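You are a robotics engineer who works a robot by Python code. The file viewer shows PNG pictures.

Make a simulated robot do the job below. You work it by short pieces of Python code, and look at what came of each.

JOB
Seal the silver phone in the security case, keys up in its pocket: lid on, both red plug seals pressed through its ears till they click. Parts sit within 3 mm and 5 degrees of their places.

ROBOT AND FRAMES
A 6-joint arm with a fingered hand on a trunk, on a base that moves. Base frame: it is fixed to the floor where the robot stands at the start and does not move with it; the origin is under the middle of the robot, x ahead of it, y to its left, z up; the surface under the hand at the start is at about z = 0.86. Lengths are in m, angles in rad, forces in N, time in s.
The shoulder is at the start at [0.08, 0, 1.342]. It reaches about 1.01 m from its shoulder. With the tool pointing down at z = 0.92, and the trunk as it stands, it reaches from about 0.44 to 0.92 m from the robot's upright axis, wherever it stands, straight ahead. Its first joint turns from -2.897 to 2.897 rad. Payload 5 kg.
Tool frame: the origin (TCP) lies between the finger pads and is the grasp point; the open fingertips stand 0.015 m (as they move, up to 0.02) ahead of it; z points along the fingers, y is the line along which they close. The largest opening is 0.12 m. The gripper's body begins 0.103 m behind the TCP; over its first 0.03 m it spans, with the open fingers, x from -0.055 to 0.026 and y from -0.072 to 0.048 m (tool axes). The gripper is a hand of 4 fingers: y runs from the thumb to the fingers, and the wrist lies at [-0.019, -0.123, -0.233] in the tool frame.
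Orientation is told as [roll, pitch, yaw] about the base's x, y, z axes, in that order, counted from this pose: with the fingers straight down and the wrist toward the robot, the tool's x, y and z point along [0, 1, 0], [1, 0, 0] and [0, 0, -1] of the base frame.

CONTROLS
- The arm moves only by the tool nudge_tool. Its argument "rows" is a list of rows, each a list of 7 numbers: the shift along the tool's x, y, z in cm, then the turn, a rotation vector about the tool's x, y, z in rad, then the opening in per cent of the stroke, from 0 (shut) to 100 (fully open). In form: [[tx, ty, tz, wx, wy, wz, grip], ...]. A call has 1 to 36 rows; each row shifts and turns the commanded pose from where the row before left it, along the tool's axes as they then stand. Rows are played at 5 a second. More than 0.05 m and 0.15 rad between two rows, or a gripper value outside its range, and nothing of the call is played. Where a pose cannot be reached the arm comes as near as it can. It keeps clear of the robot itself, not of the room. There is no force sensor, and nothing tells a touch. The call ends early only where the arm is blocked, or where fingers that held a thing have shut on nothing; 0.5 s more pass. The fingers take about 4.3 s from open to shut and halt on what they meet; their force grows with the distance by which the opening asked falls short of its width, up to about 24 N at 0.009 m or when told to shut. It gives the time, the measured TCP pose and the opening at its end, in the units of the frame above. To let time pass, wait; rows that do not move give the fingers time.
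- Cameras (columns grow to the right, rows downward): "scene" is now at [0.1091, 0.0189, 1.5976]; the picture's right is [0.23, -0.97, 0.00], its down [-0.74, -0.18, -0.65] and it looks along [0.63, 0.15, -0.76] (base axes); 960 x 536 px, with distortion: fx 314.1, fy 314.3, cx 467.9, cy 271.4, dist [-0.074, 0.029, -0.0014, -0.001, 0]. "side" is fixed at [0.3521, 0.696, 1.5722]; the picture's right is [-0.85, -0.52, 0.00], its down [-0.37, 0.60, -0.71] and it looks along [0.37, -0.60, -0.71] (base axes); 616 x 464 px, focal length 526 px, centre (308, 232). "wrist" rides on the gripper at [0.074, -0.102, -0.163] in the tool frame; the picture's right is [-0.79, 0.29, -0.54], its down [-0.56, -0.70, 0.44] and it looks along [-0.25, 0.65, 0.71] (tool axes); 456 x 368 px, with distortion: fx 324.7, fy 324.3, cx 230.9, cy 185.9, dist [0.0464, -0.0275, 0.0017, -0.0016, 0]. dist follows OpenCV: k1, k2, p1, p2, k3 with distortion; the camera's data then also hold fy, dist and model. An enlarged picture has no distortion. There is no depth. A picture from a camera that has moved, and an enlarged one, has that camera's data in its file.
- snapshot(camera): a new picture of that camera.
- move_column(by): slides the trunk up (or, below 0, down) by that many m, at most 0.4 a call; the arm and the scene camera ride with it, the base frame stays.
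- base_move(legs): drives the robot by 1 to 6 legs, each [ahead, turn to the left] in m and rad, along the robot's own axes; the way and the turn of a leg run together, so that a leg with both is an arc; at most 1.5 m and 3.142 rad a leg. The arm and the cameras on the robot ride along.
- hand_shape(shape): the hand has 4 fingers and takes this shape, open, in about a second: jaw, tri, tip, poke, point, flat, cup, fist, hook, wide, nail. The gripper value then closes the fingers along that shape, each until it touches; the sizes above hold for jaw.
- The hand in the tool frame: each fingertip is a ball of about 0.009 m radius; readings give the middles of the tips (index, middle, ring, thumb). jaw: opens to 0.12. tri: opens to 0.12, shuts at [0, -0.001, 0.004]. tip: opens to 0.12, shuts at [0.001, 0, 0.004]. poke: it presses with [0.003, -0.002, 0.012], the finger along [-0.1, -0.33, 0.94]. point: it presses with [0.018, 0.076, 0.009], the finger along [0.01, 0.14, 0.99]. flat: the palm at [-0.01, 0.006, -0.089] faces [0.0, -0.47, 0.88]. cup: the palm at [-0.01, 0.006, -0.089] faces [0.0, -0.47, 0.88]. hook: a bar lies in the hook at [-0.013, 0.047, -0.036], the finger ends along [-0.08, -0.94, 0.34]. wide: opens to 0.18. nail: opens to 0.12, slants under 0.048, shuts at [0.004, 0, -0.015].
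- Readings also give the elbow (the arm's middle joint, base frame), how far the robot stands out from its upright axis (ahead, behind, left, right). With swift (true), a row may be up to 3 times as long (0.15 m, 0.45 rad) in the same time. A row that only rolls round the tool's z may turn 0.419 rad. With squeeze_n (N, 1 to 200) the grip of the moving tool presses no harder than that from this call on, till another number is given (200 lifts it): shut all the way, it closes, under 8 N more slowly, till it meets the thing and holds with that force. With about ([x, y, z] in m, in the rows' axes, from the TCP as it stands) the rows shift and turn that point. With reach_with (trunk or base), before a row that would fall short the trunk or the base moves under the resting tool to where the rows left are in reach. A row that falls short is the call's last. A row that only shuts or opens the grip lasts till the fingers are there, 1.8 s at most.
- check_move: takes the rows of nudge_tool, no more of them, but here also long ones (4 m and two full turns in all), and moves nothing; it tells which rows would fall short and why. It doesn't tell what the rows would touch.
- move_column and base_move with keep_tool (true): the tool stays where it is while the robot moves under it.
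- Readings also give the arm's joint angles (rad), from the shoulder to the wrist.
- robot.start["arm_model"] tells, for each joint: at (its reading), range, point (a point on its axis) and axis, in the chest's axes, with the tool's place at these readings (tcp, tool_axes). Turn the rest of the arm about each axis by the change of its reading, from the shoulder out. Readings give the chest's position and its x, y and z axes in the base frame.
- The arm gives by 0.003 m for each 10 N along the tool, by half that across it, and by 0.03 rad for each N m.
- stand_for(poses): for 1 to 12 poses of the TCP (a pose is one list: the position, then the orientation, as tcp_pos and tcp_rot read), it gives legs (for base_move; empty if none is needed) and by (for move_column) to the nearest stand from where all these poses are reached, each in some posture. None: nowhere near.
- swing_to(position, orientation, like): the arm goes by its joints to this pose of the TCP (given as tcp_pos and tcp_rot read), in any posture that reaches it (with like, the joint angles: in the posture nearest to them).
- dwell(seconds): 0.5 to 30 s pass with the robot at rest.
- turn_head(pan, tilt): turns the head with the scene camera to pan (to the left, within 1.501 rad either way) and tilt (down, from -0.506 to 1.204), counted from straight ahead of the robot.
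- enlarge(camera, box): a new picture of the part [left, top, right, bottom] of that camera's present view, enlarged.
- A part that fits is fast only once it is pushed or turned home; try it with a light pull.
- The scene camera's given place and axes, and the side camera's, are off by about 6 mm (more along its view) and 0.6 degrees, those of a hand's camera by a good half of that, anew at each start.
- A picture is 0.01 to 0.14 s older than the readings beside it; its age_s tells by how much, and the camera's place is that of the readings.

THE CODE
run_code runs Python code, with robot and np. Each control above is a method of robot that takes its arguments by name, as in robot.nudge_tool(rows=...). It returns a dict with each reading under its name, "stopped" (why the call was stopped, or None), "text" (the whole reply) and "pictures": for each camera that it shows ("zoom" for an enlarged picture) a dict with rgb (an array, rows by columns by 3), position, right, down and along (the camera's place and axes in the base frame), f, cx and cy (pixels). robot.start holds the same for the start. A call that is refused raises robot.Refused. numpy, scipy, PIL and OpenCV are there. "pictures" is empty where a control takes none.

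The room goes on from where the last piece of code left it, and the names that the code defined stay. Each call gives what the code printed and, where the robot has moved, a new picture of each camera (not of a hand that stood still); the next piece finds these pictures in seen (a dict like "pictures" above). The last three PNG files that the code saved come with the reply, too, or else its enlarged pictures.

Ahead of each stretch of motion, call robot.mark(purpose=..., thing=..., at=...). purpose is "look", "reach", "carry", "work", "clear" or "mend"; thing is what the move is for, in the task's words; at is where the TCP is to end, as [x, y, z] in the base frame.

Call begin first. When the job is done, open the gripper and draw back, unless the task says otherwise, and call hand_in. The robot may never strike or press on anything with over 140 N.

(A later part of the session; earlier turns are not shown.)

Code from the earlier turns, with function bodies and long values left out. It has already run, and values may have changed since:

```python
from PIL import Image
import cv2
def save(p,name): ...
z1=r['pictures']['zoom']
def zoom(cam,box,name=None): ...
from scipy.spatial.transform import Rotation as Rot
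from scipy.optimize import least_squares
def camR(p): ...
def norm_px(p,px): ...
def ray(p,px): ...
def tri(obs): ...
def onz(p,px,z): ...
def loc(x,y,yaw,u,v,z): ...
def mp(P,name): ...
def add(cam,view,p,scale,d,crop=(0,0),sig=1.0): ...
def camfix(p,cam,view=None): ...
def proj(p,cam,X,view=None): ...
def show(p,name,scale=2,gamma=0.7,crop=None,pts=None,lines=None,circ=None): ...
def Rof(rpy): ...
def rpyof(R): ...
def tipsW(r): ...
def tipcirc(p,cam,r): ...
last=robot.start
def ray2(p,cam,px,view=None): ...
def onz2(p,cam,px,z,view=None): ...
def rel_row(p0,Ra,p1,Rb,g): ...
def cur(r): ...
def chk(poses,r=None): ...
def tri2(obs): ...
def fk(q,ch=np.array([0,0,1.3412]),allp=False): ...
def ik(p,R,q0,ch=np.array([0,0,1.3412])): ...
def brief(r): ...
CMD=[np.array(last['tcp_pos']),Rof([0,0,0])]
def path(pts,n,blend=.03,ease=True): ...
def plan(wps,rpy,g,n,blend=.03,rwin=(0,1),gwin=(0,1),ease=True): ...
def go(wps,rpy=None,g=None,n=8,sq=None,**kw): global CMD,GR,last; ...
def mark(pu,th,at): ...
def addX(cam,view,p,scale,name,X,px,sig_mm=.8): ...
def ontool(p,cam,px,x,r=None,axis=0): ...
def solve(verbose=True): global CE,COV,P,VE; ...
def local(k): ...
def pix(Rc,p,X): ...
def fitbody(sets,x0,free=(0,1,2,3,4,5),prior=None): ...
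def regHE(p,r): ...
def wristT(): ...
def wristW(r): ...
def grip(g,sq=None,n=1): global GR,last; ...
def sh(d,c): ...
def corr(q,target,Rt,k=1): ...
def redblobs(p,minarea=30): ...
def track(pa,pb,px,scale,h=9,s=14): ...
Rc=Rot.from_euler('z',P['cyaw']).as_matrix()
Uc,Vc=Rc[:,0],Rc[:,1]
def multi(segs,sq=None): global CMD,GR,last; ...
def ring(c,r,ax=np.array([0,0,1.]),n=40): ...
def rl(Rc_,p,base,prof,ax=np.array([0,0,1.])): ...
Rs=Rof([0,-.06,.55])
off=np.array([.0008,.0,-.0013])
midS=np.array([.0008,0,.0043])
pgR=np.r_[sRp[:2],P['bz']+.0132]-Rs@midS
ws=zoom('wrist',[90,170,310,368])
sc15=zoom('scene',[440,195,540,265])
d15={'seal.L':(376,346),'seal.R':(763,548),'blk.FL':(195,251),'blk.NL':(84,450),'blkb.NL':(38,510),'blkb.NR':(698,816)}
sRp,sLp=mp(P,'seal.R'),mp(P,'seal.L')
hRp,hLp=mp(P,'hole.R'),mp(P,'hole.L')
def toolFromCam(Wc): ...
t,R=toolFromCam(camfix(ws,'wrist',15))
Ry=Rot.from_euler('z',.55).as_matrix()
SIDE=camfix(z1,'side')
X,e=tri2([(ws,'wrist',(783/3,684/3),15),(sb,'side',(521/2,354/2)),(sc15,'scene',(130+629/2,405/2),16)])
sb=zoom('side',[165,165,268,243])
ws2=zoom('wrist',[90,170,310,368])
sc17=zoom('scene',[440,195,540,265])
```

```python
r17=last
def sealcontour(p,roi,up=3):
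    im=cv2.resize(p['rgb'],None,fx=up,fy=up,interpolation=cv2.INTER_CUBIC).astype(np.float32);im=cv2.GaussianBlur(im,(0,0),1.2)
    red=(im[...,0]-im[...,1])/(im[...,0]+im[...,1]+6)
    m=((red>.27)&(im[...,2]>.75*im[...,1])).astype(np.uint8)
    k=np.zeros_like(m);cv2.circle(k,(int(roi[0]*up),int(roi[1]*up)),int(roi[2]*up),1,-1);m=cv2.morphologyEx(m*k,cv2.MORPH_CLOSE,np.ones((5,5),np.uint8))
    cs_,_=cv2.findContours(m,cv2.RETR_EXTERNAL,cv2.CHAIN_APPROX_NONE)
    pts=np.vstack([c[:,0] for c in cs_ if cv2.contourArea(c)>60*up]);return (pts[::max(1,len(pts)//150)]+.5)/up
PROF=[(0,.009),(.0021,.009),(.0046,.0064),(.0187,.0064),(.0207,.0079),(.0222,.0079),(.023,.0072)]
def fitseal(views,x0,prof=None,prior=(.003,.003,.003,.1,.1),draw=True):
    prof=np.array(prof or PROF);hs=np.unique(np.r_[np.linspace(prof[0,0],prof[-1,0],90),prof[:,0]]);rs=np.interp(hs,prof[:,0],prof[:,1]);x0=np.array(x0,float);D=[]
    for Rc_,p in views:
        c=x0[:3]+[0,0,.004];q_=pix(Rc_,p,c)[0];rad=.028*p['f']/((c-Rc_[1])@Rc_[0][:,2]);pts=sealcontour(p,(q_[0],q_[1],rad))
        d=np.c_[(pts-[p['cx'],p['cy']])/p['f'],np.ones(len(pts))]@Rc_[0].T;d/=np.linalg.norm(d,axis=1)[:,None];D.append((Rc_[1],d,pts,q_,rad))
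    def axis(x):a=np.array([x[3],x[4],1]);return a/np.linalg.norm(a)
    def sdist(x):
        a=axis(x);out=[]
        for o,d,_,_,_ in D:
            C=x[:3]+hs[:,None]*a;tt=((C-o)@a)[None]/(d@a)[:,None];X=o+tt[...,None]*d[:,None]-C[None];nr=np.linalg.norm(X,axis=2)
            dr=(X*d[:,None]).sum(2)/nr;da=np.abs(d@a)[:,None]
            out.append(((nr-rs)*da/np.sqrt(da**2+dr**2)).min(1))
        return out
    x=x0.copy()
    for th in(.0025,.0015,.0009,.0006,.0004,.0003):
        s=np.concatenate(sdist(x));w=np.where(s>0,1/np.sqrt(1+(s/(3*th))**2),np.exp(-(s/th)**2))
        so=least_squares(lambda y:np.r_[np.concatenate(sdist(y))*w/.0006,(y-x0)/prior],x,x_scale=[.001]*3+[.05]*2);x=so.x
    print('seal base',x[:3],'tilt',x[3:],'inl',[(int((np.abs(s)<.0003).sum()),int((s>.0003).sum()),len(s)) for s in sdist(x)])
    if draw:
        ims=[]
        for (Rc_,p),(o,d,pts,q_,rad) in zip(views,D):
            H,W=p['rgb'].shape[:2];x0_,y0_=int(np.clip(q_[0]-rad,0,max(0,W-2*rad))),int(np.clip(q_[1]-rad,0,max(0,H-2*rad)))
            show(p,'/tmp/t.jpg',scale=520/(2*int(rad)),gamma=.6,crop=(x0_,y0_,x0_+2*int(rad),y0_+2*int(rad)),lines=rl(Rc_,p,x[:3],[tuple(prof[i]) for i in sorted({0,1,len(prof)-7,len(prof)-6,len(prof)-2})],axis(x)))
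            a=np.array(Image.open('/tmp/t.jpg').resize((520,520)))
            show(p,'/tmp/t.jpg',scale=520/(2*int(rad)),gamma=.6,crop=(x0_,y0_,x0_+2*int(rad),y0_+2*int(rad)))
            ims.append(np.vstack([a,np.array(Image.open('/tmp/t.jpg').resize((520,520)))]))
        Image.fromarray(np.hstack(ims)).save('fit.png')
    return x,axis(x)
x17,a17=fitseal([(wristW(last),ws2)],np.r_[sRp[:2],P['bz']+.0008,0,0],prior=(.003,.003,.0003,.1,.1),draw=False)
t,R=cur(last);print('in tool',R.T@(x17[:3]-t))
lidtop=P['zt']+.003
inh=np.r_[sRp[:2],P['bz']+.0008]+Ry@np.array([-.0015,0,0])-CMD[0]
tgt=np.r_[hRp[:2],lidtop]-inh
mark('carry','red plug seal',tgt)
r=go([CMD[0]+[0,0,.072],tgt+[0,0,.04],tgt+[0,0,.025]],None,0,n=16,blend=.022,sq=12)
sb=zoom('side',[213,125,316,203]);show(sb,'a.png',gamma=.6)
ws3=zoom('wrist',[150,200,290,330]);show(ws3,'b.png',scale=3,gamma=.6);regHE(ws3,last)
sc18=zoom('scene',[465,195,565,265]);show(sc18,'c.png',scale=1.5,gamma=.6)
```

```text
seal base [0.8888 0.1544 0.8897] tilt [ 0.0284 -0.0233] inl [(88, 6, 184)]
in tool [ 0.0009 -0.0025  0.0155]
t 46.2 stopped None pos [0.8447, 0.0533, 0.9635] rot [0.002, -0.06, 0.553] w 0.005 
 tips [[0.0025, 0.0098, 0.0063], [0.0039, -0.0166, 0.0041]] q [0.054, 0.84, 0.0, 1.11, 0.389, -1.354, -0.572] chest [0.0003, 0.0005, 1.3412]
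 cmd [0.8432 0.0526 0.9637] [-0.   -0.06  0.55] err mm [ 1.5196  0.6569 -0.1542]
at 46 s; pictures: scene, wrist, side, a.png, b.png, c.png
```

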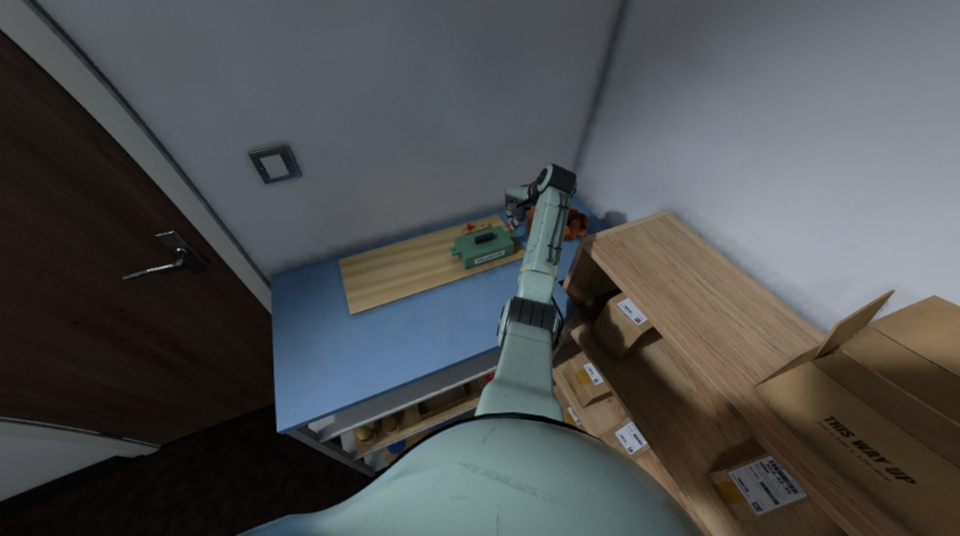

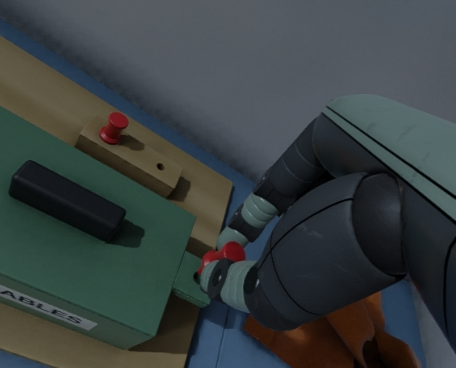

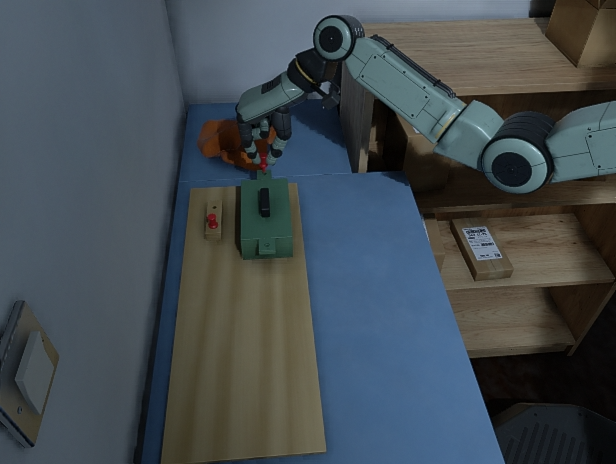

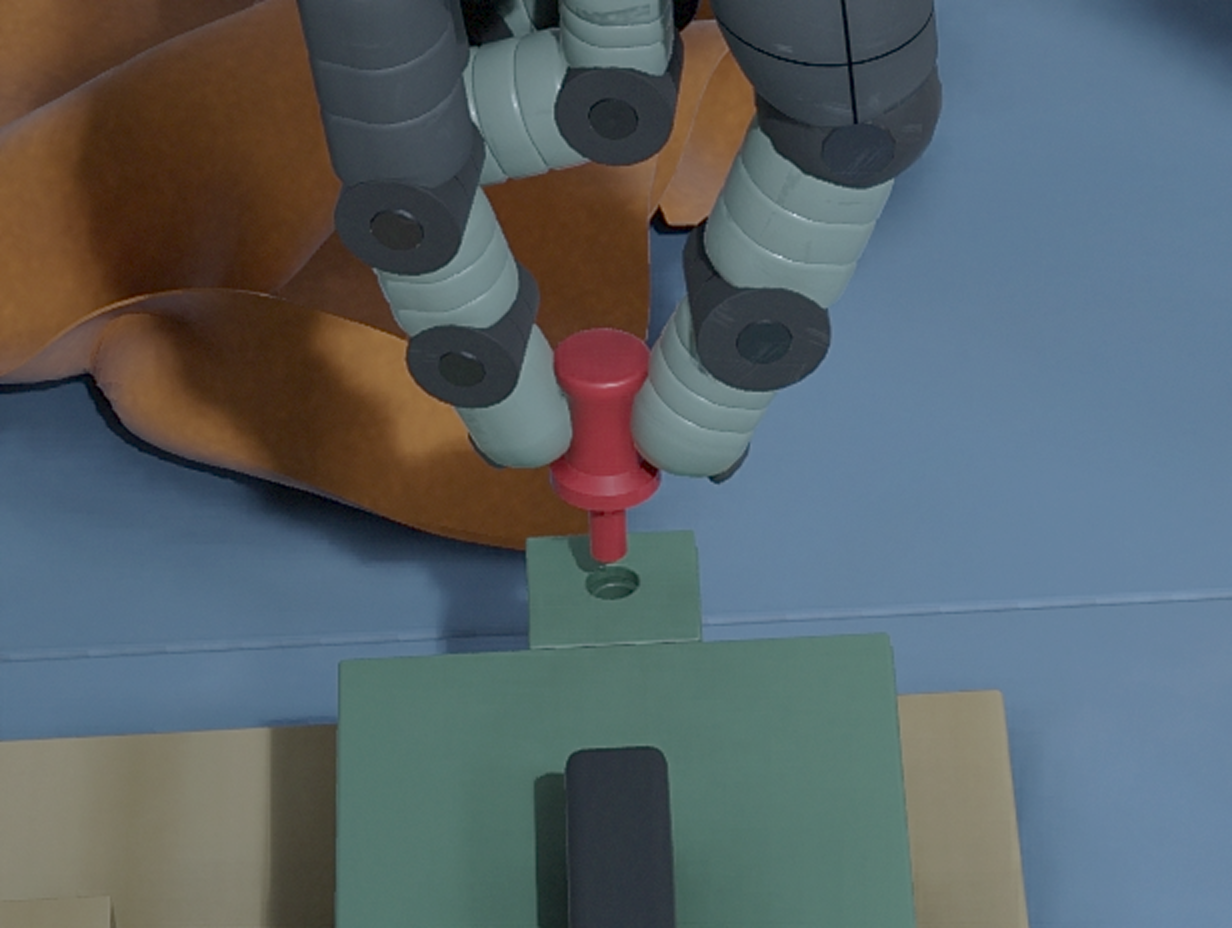

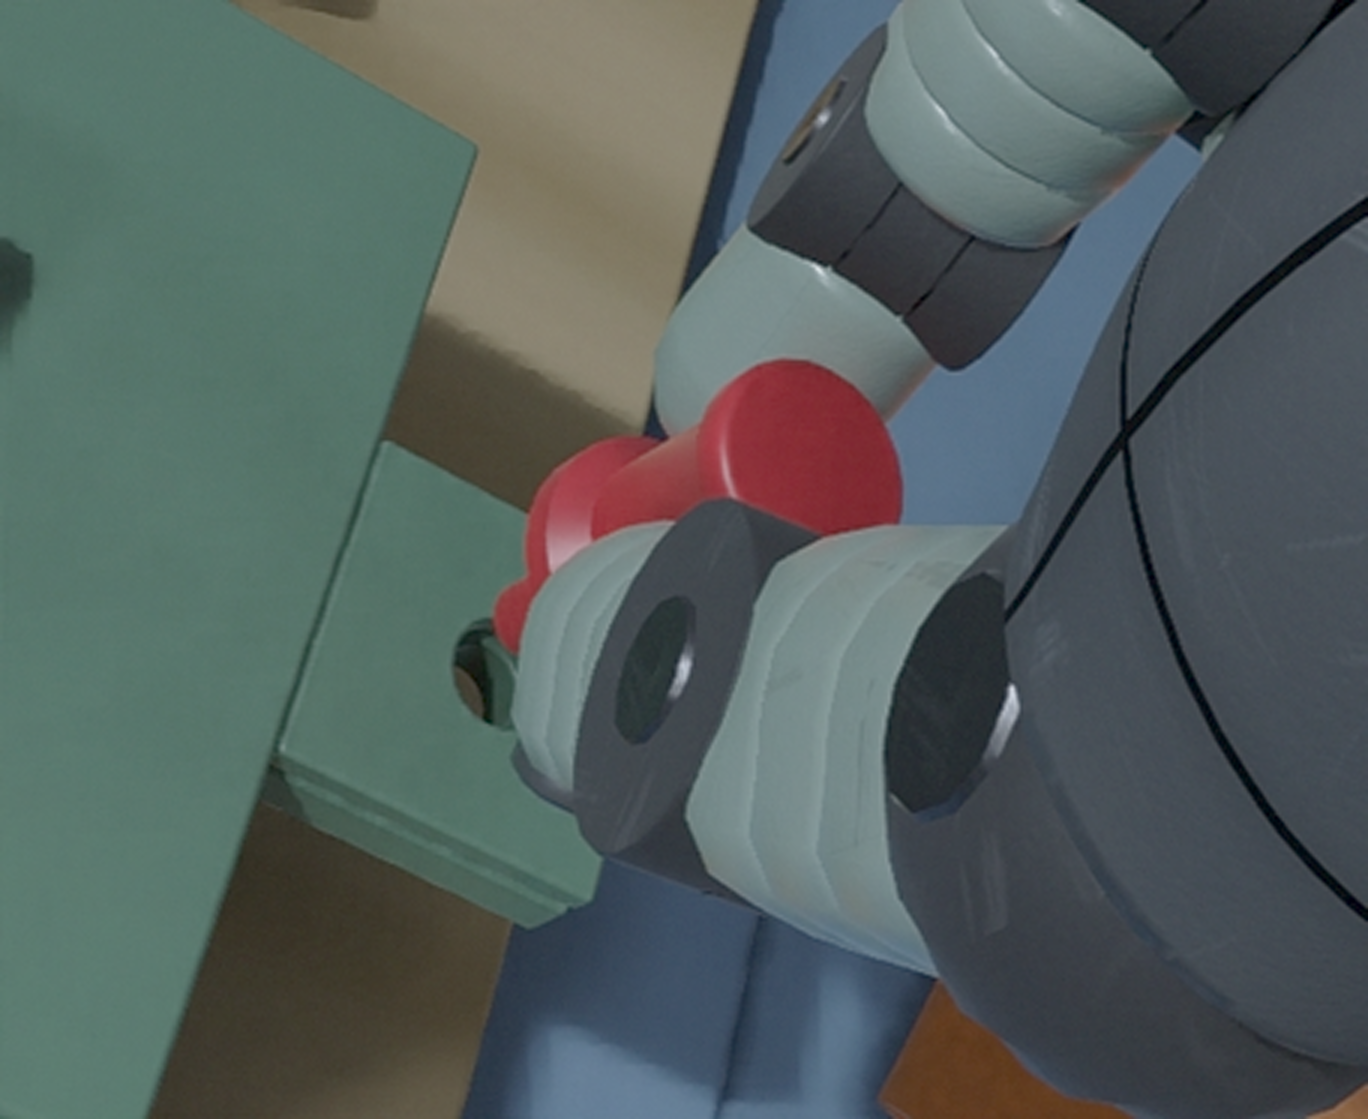

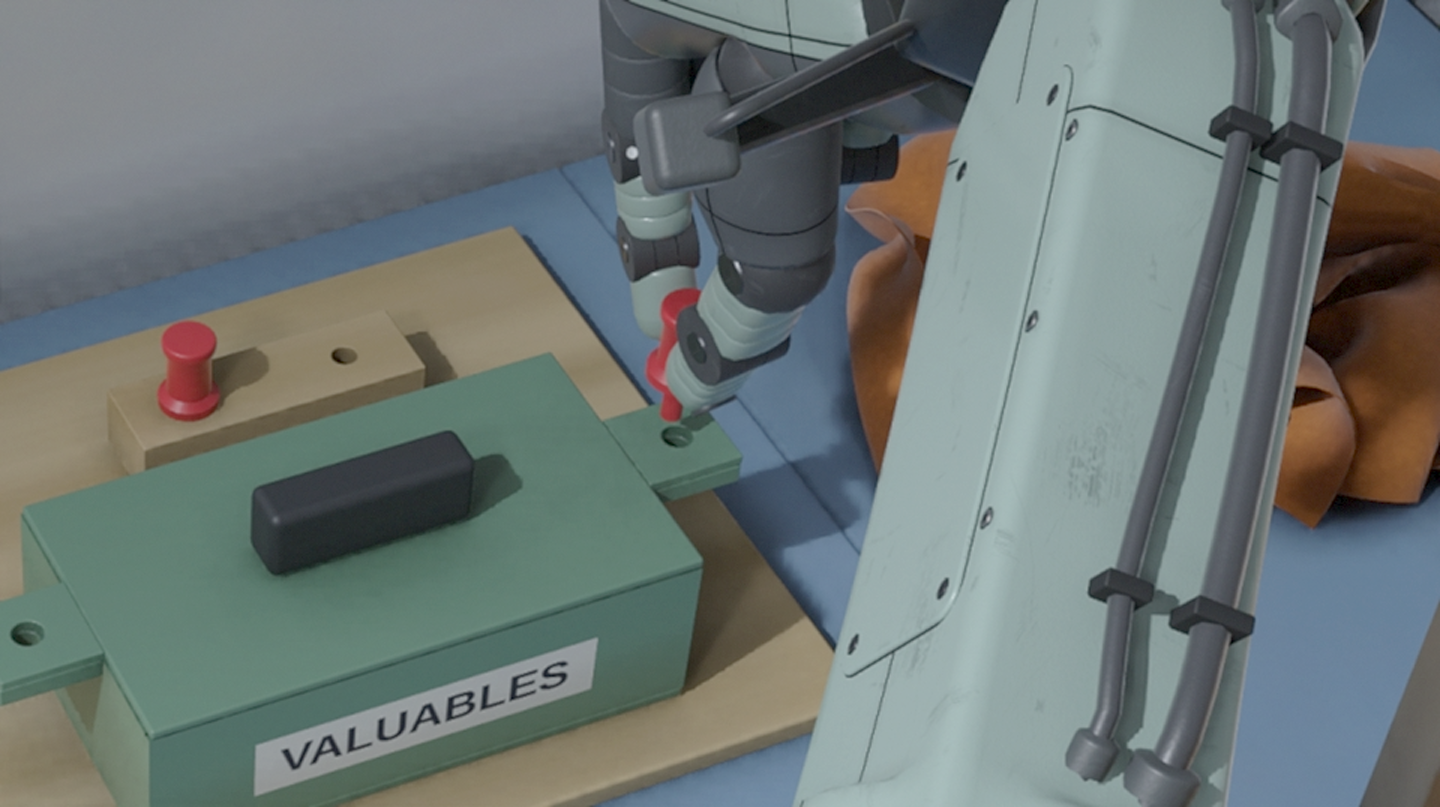

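```python
r18=last
zside=dict(f=sb['f'],cx=sb['cx'],cy=sb['cy'])
ztmp=zoom('side',[170,150,300,260])
QL=fitbody([(SIDE,ztmp,2,{'lhole.L':(885.5,800),'lhole.R':(862.5,201.5),'lid.FL':(664,755),'lid.NL':(1102,729),'lid.FR':(669,257),'lid.NR':(1059,239)}),(SIDE,sb,2,{'lhole.R':(612.5,582)}),
 (camfix(sc15,'scene',16),sc15,2,sh({'lhole.L':(159,844),'lid.FL':(153,675),'lid.NL':(327,973)},(260,0)))],[P['cx'],P['cy'],lidtop,0,0,P['cyaw']],free=(0,1,2,5))
print((QL[:3]-[P['cx'],P['cy'],P['zt']])@Rc,QL[5]-P['cyaw'])
def LW(k):return QL[:3]+Rot.from_euler('z',QL[5]).apply(local(k) if isinstance(k,str) else np.array(k))
def refcam(Rc0,items,sp=.001,sr=.002):
    def mk(x):return Rc0[0]@Rot.from_rotvec(x[3:]).as_matrix(),Rc0[1]+x[:3]
    def f(x):return np.r_[np.concatenate([pix(mk(x),p,X)[0]-np.array(px)/s for p,s,X,px in items]),x[:3]/sp,x[3:]/sr]
    s=least_squares(f,np.zeros(6),x_scale=.001);print('cam',s.x,s.fun[:-6].round(1));return mk(s.x)
Wc=refcam(wristW(last),[(ws3,3,LW('lid.FR'),(478,148)),(ws3,3,LW((P['lew'],-P['lL']-.0003,0)),(385,440)),(ws3,3,LW((-P['lew'],-P['lL']-.0003,0)),(281,749)),(ws3,3,LW('lhole.R'),(494,674)),(ws3,3,LW('lear.NR'),(592,901))])
Sc=refcam(camfix(sc18,'scene'),[(sc18,1.5,LW('lhole.R'),(677.5,436)),(sc18,1.5,LW('lid.FR'),(550,352)),(sc18,1.5,LW('lid.NR'),(703,560)),(sc18,1.5,LW('lhole.L'),(27,633))])
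PROF=[(-.0165,.0018),(-.0155,.003),(-.00001,.003),(0,.009),(.0021,.009),(.0046,.0064),(.0187,.0064),(.0207,.0079),(.0222,.0079),(.023,.0072)]
x,a=fitseal([(Wc,ws3),(SIDE,sb),(Sc,sc18)],np.r_[hRp[:2],lidtop+.024,0,0])
tip=x[:3]-.0165*a;print('tip rel hole',(tip-np.r_[hRp[:2],QL[2]])@Rc,'axis',a@Rc)
```

```text
fit [0.7862 0.1301 0.922  0.     0.     0.632 ] sd [0.2241 0.1925 0.2828 1.6018] res [ 0.2  0.3 -0.1  0.2  0.1 -0.2 -0.2  0.4 -0.1 -0.1 -0.2 -0.8  0.1  0.   0.1 -0.1  0.2 -0.9 -0.2  1.1]
[ 0.0001 -0.0003  0.0026] 0.002087850409361991
cam [-0.0011  0.0004  0.0002 -0.     -0.0005  0.0001] [ 0.1 -0.2 -1.1 -0.1 -1.6  0.1  2.9  0.2 -0.3 -0. ]
cam [ 0.0001 -0.     -0.0001  0.0001 -0.0001 -0.001 ] [-0.   0.3 -0.2 -0.2 -0.2 -0.5  0.4  0.5]
seal base [0.8411 0.055  0.9468] tilt [ 0.0037 -0.049 ] inl [(79, 5, 159), (77, 33, 176), (57, 6, 155)]
tip rel hole [0.0006 0.0034 0.0083] axis [-0.0258 -0.0417  0.9988]
at 46 s; pictures: fit.png
```

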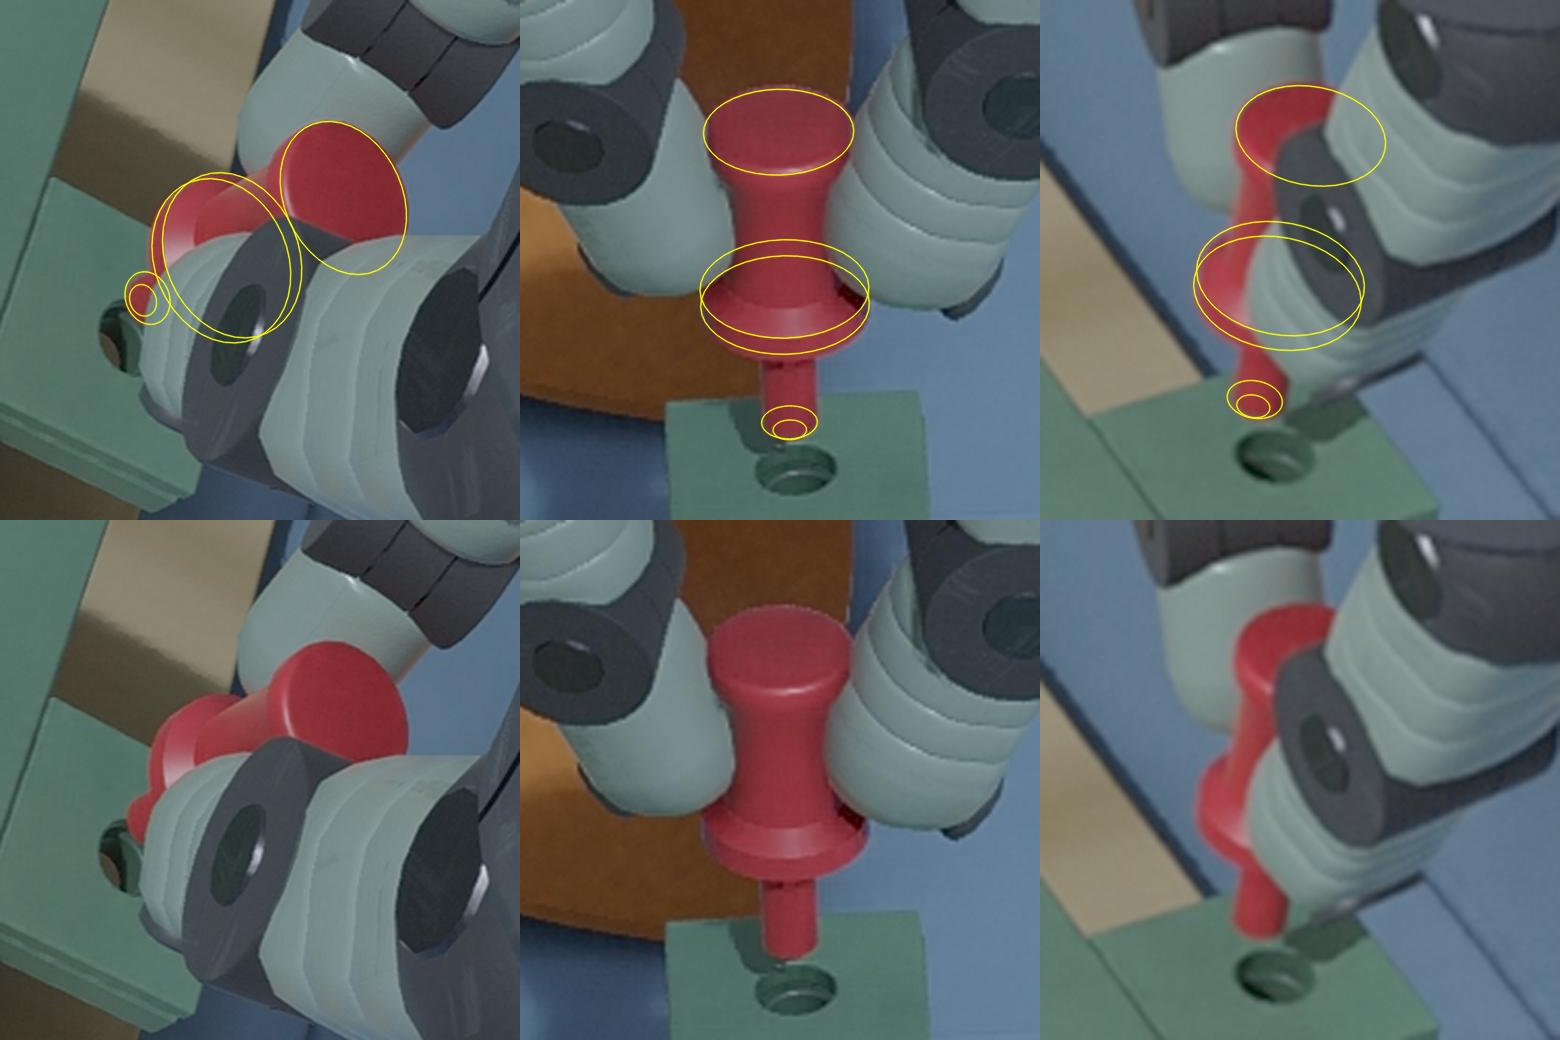

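```python
PROF=[(-.0158,.0018),(-.0148,.003),(-.00001,.003),(0,.009),(.0022,.009),(.0048,.0064),(.0188,.0064),(.0212,.0079),(.0229,.0079),(.0237,.0072)]
x,a=fitseal([(Wc,ws3),(SIDE,sb),(Sc,sc18)],x-[0,0,.0007,0,0])
HR=np.r_[hRp[:2],QL[2]];HL=np.r_[hLp[:2],QL[2]]
tip=x[:3]-.0158*a;print('tip rel hole',(tip-HR)@Rc,'axis',a@Rc)
D=Rot.from_rotvec(np.cross(a,[0,0,1.])*.9).as_matrix()
pn=HR+[0,0,.002]+D@(CMD[0]-tip);print(pn-CMD[0])
r=go([pn],D@CMD[1],0,n=5)
sb_=zoom('side',[213,125,316,203])
ws4=zoom('wrist',[150,200,290,330]);show(ws4,'b.png',scale=3,gamma=.6);regHE(ws4,last)
sc19=zoom('scene',[465,195,565,265])
print(track(sc18,sc19,(550,352),1.5),track(sc18,sc19,(343,355),1.5))
x,a=fitseal([(SIDE,sb_),(Sc,sc19)],np.r_[HR+[0,0,.0178],0,0])
tip=x[:3]-.0158*a;print('tip rel hole',(tip-HR)@Rc,'axis',a@Rc)
```

```text
seal base [0.8411 0.055  0.9462] tilt [ 0.0018 -0.0485] inl [(86, 3, 159), (103, 5, 176), (75, 0, 155)]
tip rel hole [0.0006 0.0032 0.0084] axis [-0.0271 -0.0402  0.9988]
[ 0.0014 -0.0015 -0.0063]
t 47.6 stopped None pos [0.8447, 0.0517, 0.955] rot [-0.035, -0.036, 0.555] w 0.0056 
 tips [[0.0031, 0.0102, 0.0068], [0.0008, -0.0158, 0.0034]] q [0.04, 0.838, 0.0, 1.105, 0.346, -1.347, -0.579] chest [0.0004, 0.0006, 1.3412]
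 cmd [0.8445 0.0511 0.9573] [-0.038  -0.0385  0.5519] err mm [ 0.1535  0.5935 -2.3303]
(550, 352) (343, 355)
seal base [0.843  0.0516 0.9399] tilt [0.01   0.0027] inl [(104, 5, 171), (84, 5, 156)]
tip rel hole [-0.0004 -0.0011  0.0021] axis [ 0.0097 -0.0037  0.9999]
at 48 s; pictures: scene, wrist, side, b.png, fit.png
```

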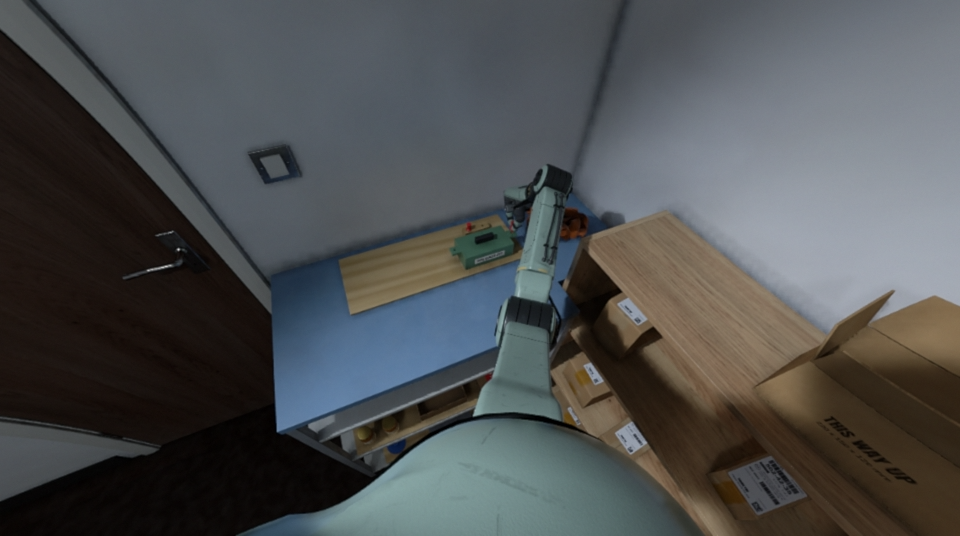

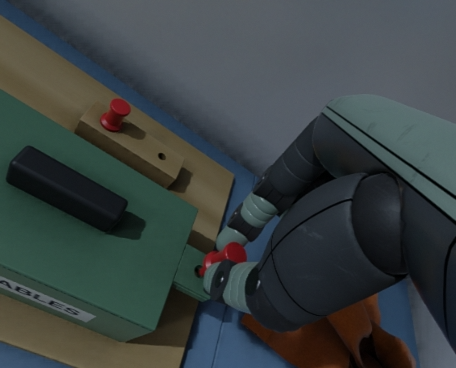

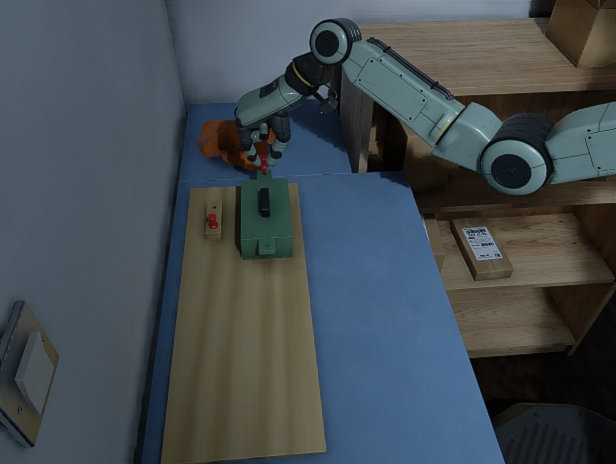

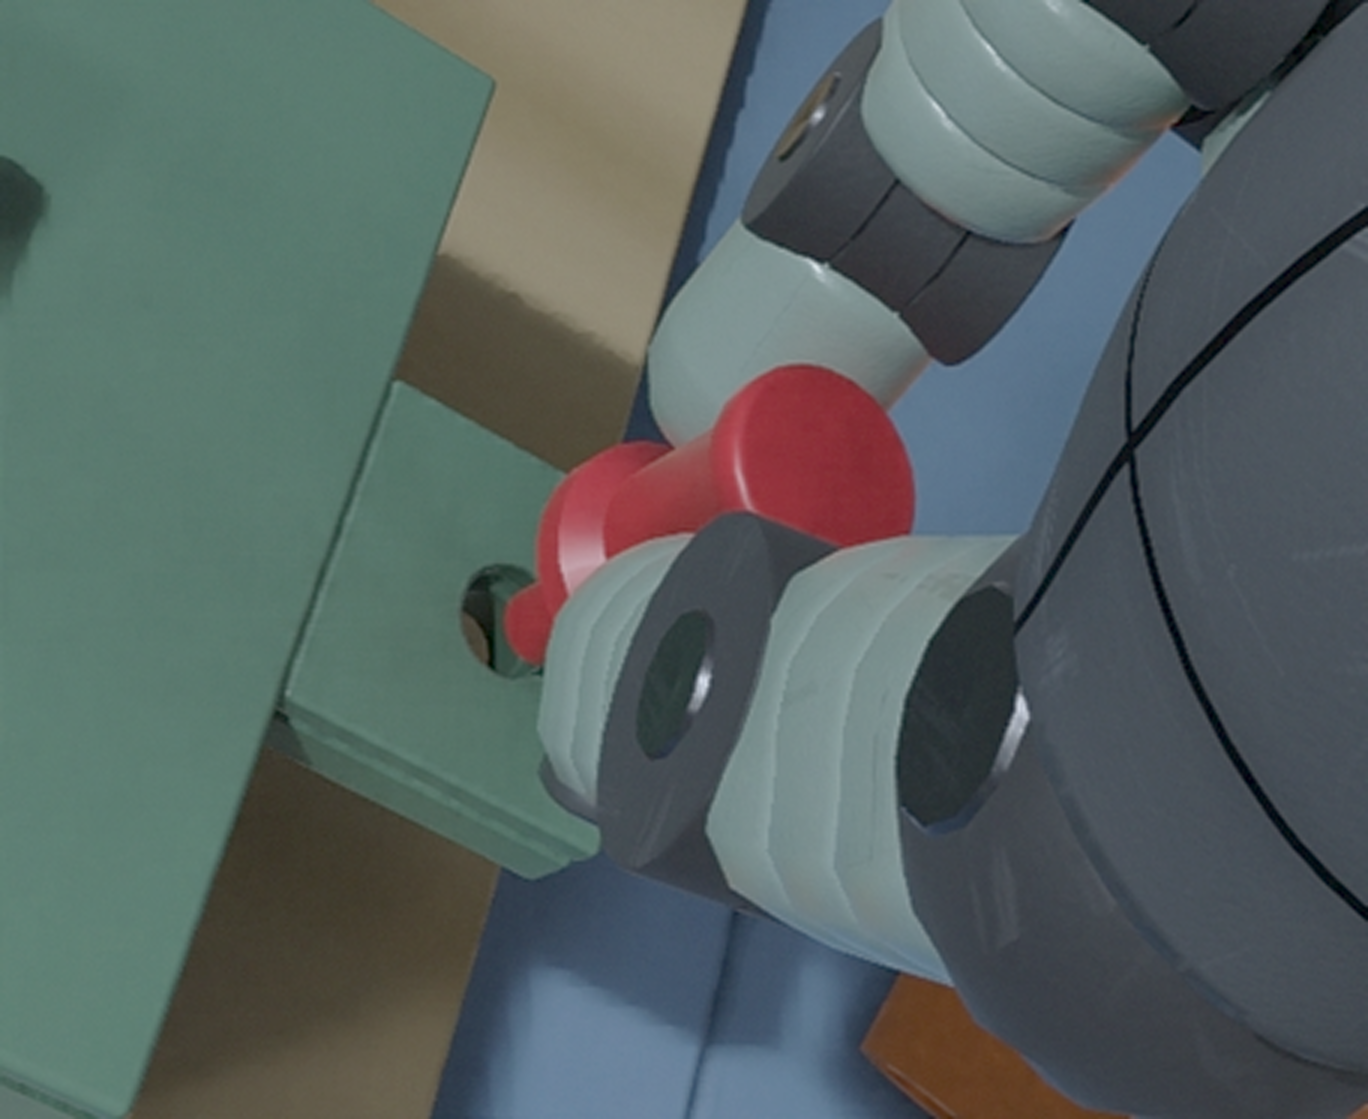

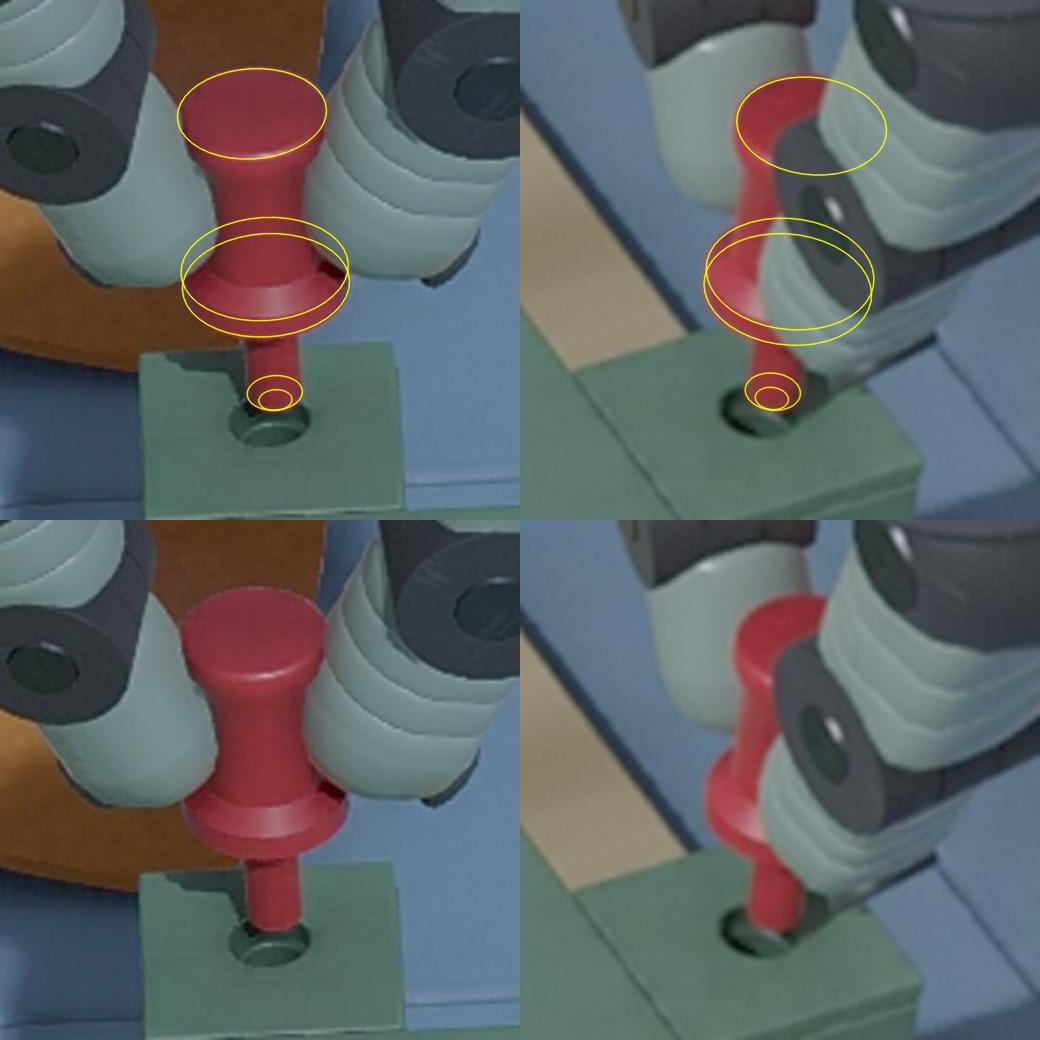

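```python
Wc=refcam(wristW(last),[(ws4,3,LW('lid.FR'),(496,80)),(ws4,3,LW((P['lew'],-P['lL']-.0005,0)),(398,379)),(ws4,3,LW((-P['lew'],-P['lL']-.0007,0)),(286,698)),(ws4,3,LW('lhole.R'),(509,621))])
x,a=fitseal([(Wc,ws4),(SIDE,sb_),(Sc,sc19)],x,draw=False)
tip=x[:3]-.0158*a;print('tip rel hole',(tip-HR)@Rc,'axis',a@Rc)
e=HR-tip;p1=CMD[0]+[e[0],e[1],-.001]
r=multi([([p1],None,0,2,{}),([p1+[0,0,-.007]],None,0,4,{})])
sb_=zoom('side',[213,125,316,203])
ws4=zoom('wrist',[150,200,290,330]);show(ws4,'b.png',scale=2,gamma=.6);regHE(ws4,last)
sc19=zoom('scene',[465,195,565,265])
x,a=fitseal([(SIDE,sb_),(Sc,sc19)],np.r_[HR+[0,0,.0105],0,0])
tip=x[:3]-.0158*a;print('tip rel hole',(tip-HR)@Rc,'axis',a@Rc)
```

```text
cam [ 0.0006  0.0004  0.0008  0.0007  0.0006 -0.0002] [ 0.1 -0.3 -0.8  0.  -0.2 -0.3  1.   0.4]
seal base [0.8429 0.0517 0.94  ] tilt [0.0082 0.0028] inl [(85, 1, 162), (107, 4, 171), (82, 3, 156)]
tip rel hole [-0.0005 -0.001   0.0021] axis [ 0.0083 -0.0026  1.    ]
t 49.0 stopped None pos [0.8448, 0.0521, 0.9483] rot [-0.035, -0.037, 0.554] w 0.0056 
 tips [[0.0031, 0.0102, 0.0068], [0.0008, -0.0158, 0.0034]] q [0.04, 0.833, 0.0, 1.087, 0.347, -1.328, -0.586] chest [0.0004, 0.0005, 1.3412]
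 cmd [0.8443 0.0522 0.9493] [-0.038  -0.0385  0.5519] err mm [ 0.4548 -0.1193 -1.0303]
seal base [0.8426 0.0523 0.931 ] tilt [ 0.0438 -0.0377] inl [(63, 22, 159), (81, 5, 187)]
tip rel hole [-0.0004  0.0004 -0.0068] axis [ 0.0131 -0.0562  0.9983]
at 49 s; pictures: scene, wrist, side, b.png, fit.png
```

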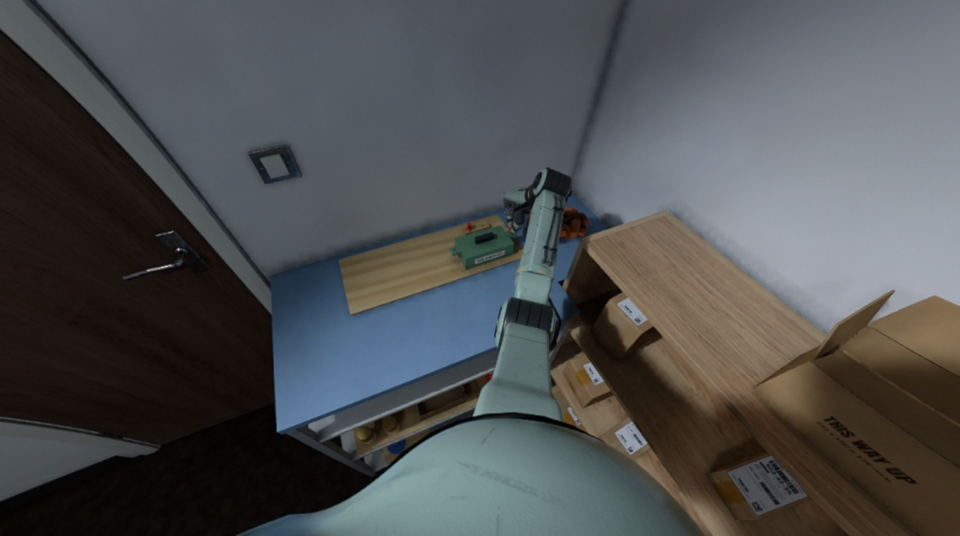

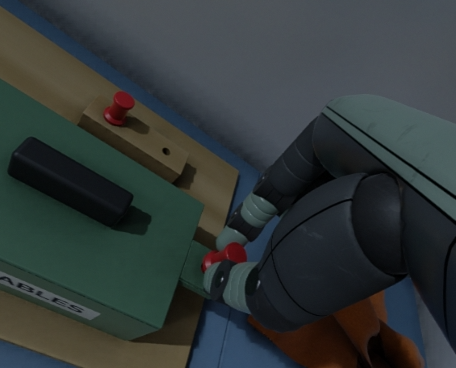

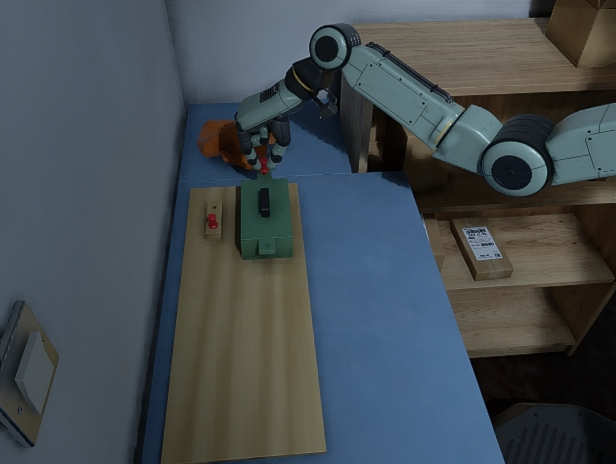

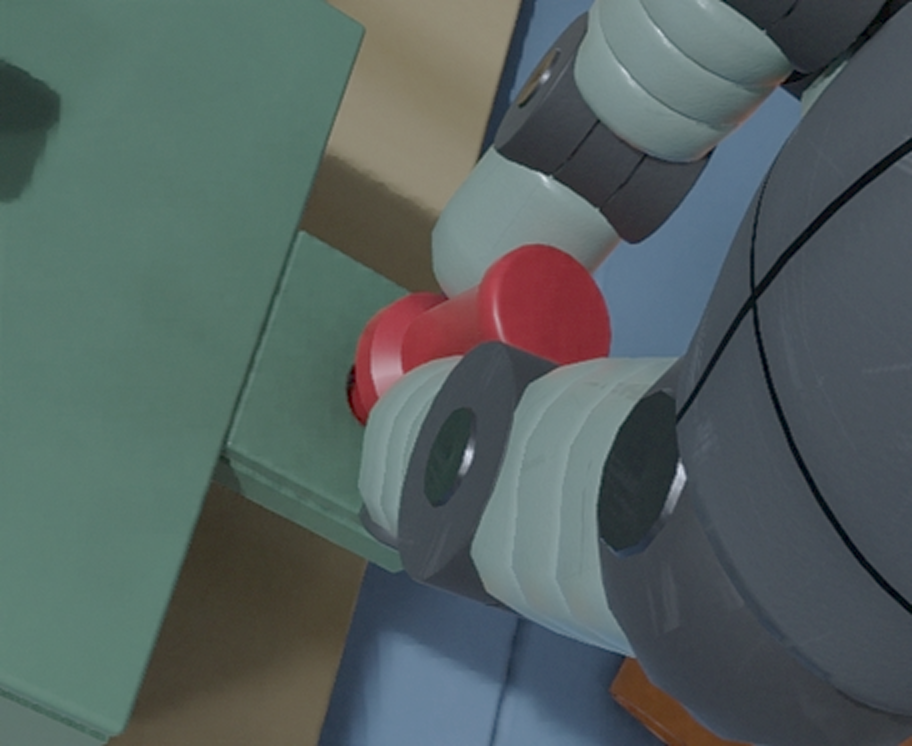

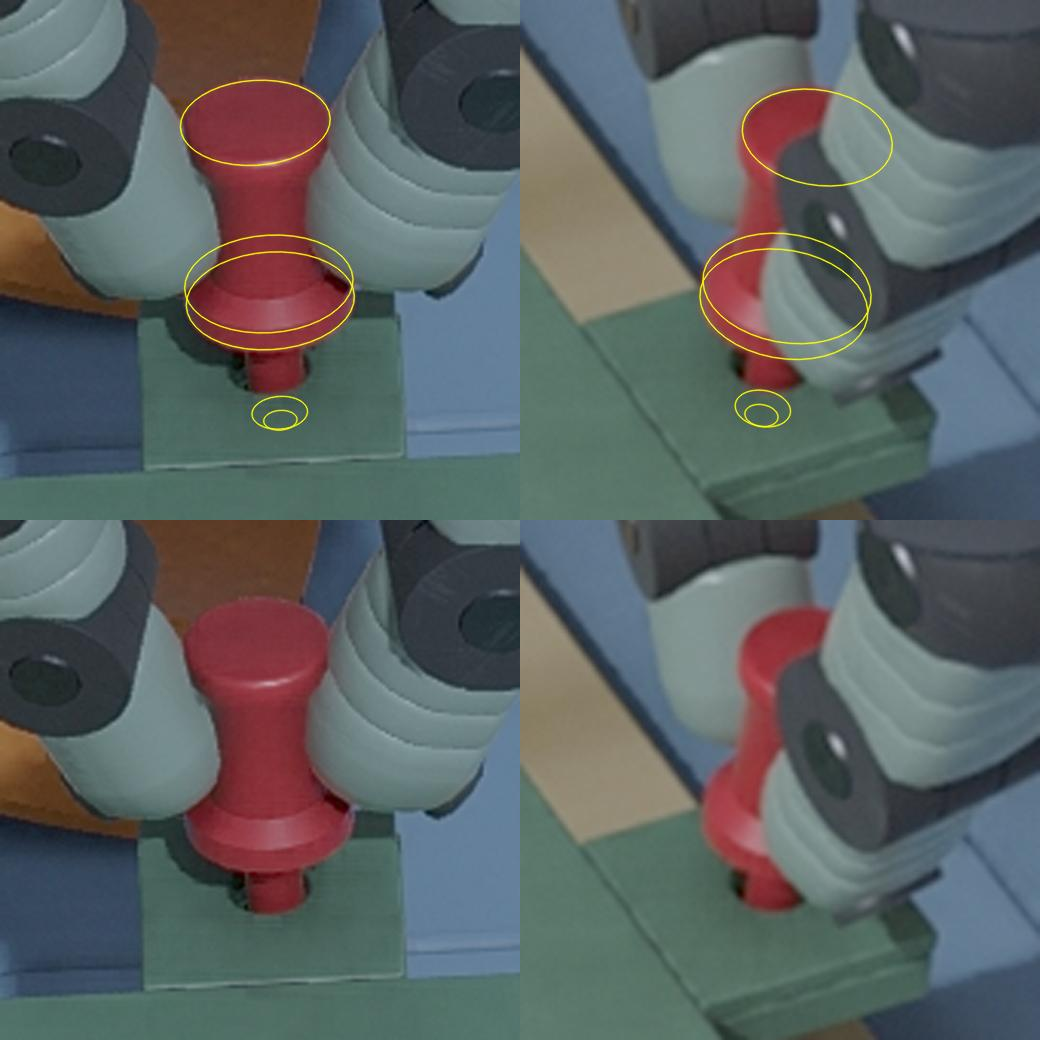

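```python
mark('work','red plug seal',CMD[0]+[0,0,-.011])
r=go([CMD[0]+[0,0,-.011]+.0002*Uc],None,0,n=6)
HEAD=[(-.00003,.001),(-.00002,.002),(-.00001,.003)]+PROF[3:]
def lookR():
    global sb_,ws4,sc19,x,a
    sb_=zoom('side',[213,125,316,203]);show(sb_,'a.png',scale=1.5,gamma=.6)
    ws4=zoom('wrist',[150,200,290,330]);show(ws4,'b.png',scale=2,gamma=.6)
    sc19=zoom('scene',[465,195,565,265])
    print('static',track(sc18,sc19,(343,355),1.5),'lid L',track(sc18,sc19,(27,633),1.5),'lid NR side',track(sb,sb_,(888,633),2))
    x,a=fitseal([(SIDE,sb_),(Sc,sc19)],np.r_[HR+[0,0,.002],0,0],prof=HEAD,prior=(.001,.001,.003,.02,.02))
    print('base rel hole',(x[:3]-HR)@Rc,'axis',a@Rc)
lookR()
```

```text
t 50.5 stopped None pos [0.8453, 0.0528, 0.939] rot [-0.036, -0.042, 0.556] w 0.0057 
 tips [[0.0031, 0.0102, 0.0068], [0.0008, -0.0158, 0.0034]] q [0.038, 0.827, 0.0, 1.073, 0.347, -1.307, -0.593] chest [-0.0002, 0.0005, 1.3412]
 cmd [0.8445 0.0523 0.9383] [-0.038  -0.0385  0.5519] err mm [0.7933 0.4628 0.6697]
static (343, 355) lid L (27, 633) lid NR side (888, 633)
seal base [0.8429 0.0529 0.9235] tilt [ 0.0129 -0.0085] inl [(96, 7, 180), (84, 0, 167)]
base rel hole [ 0.0003 -0.0001  0.0015] axis [ 0.0054 -0.0145  0.9999]
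at 51 s; pictures: scene, wrist, side, a.png, b.png, fit.png
```

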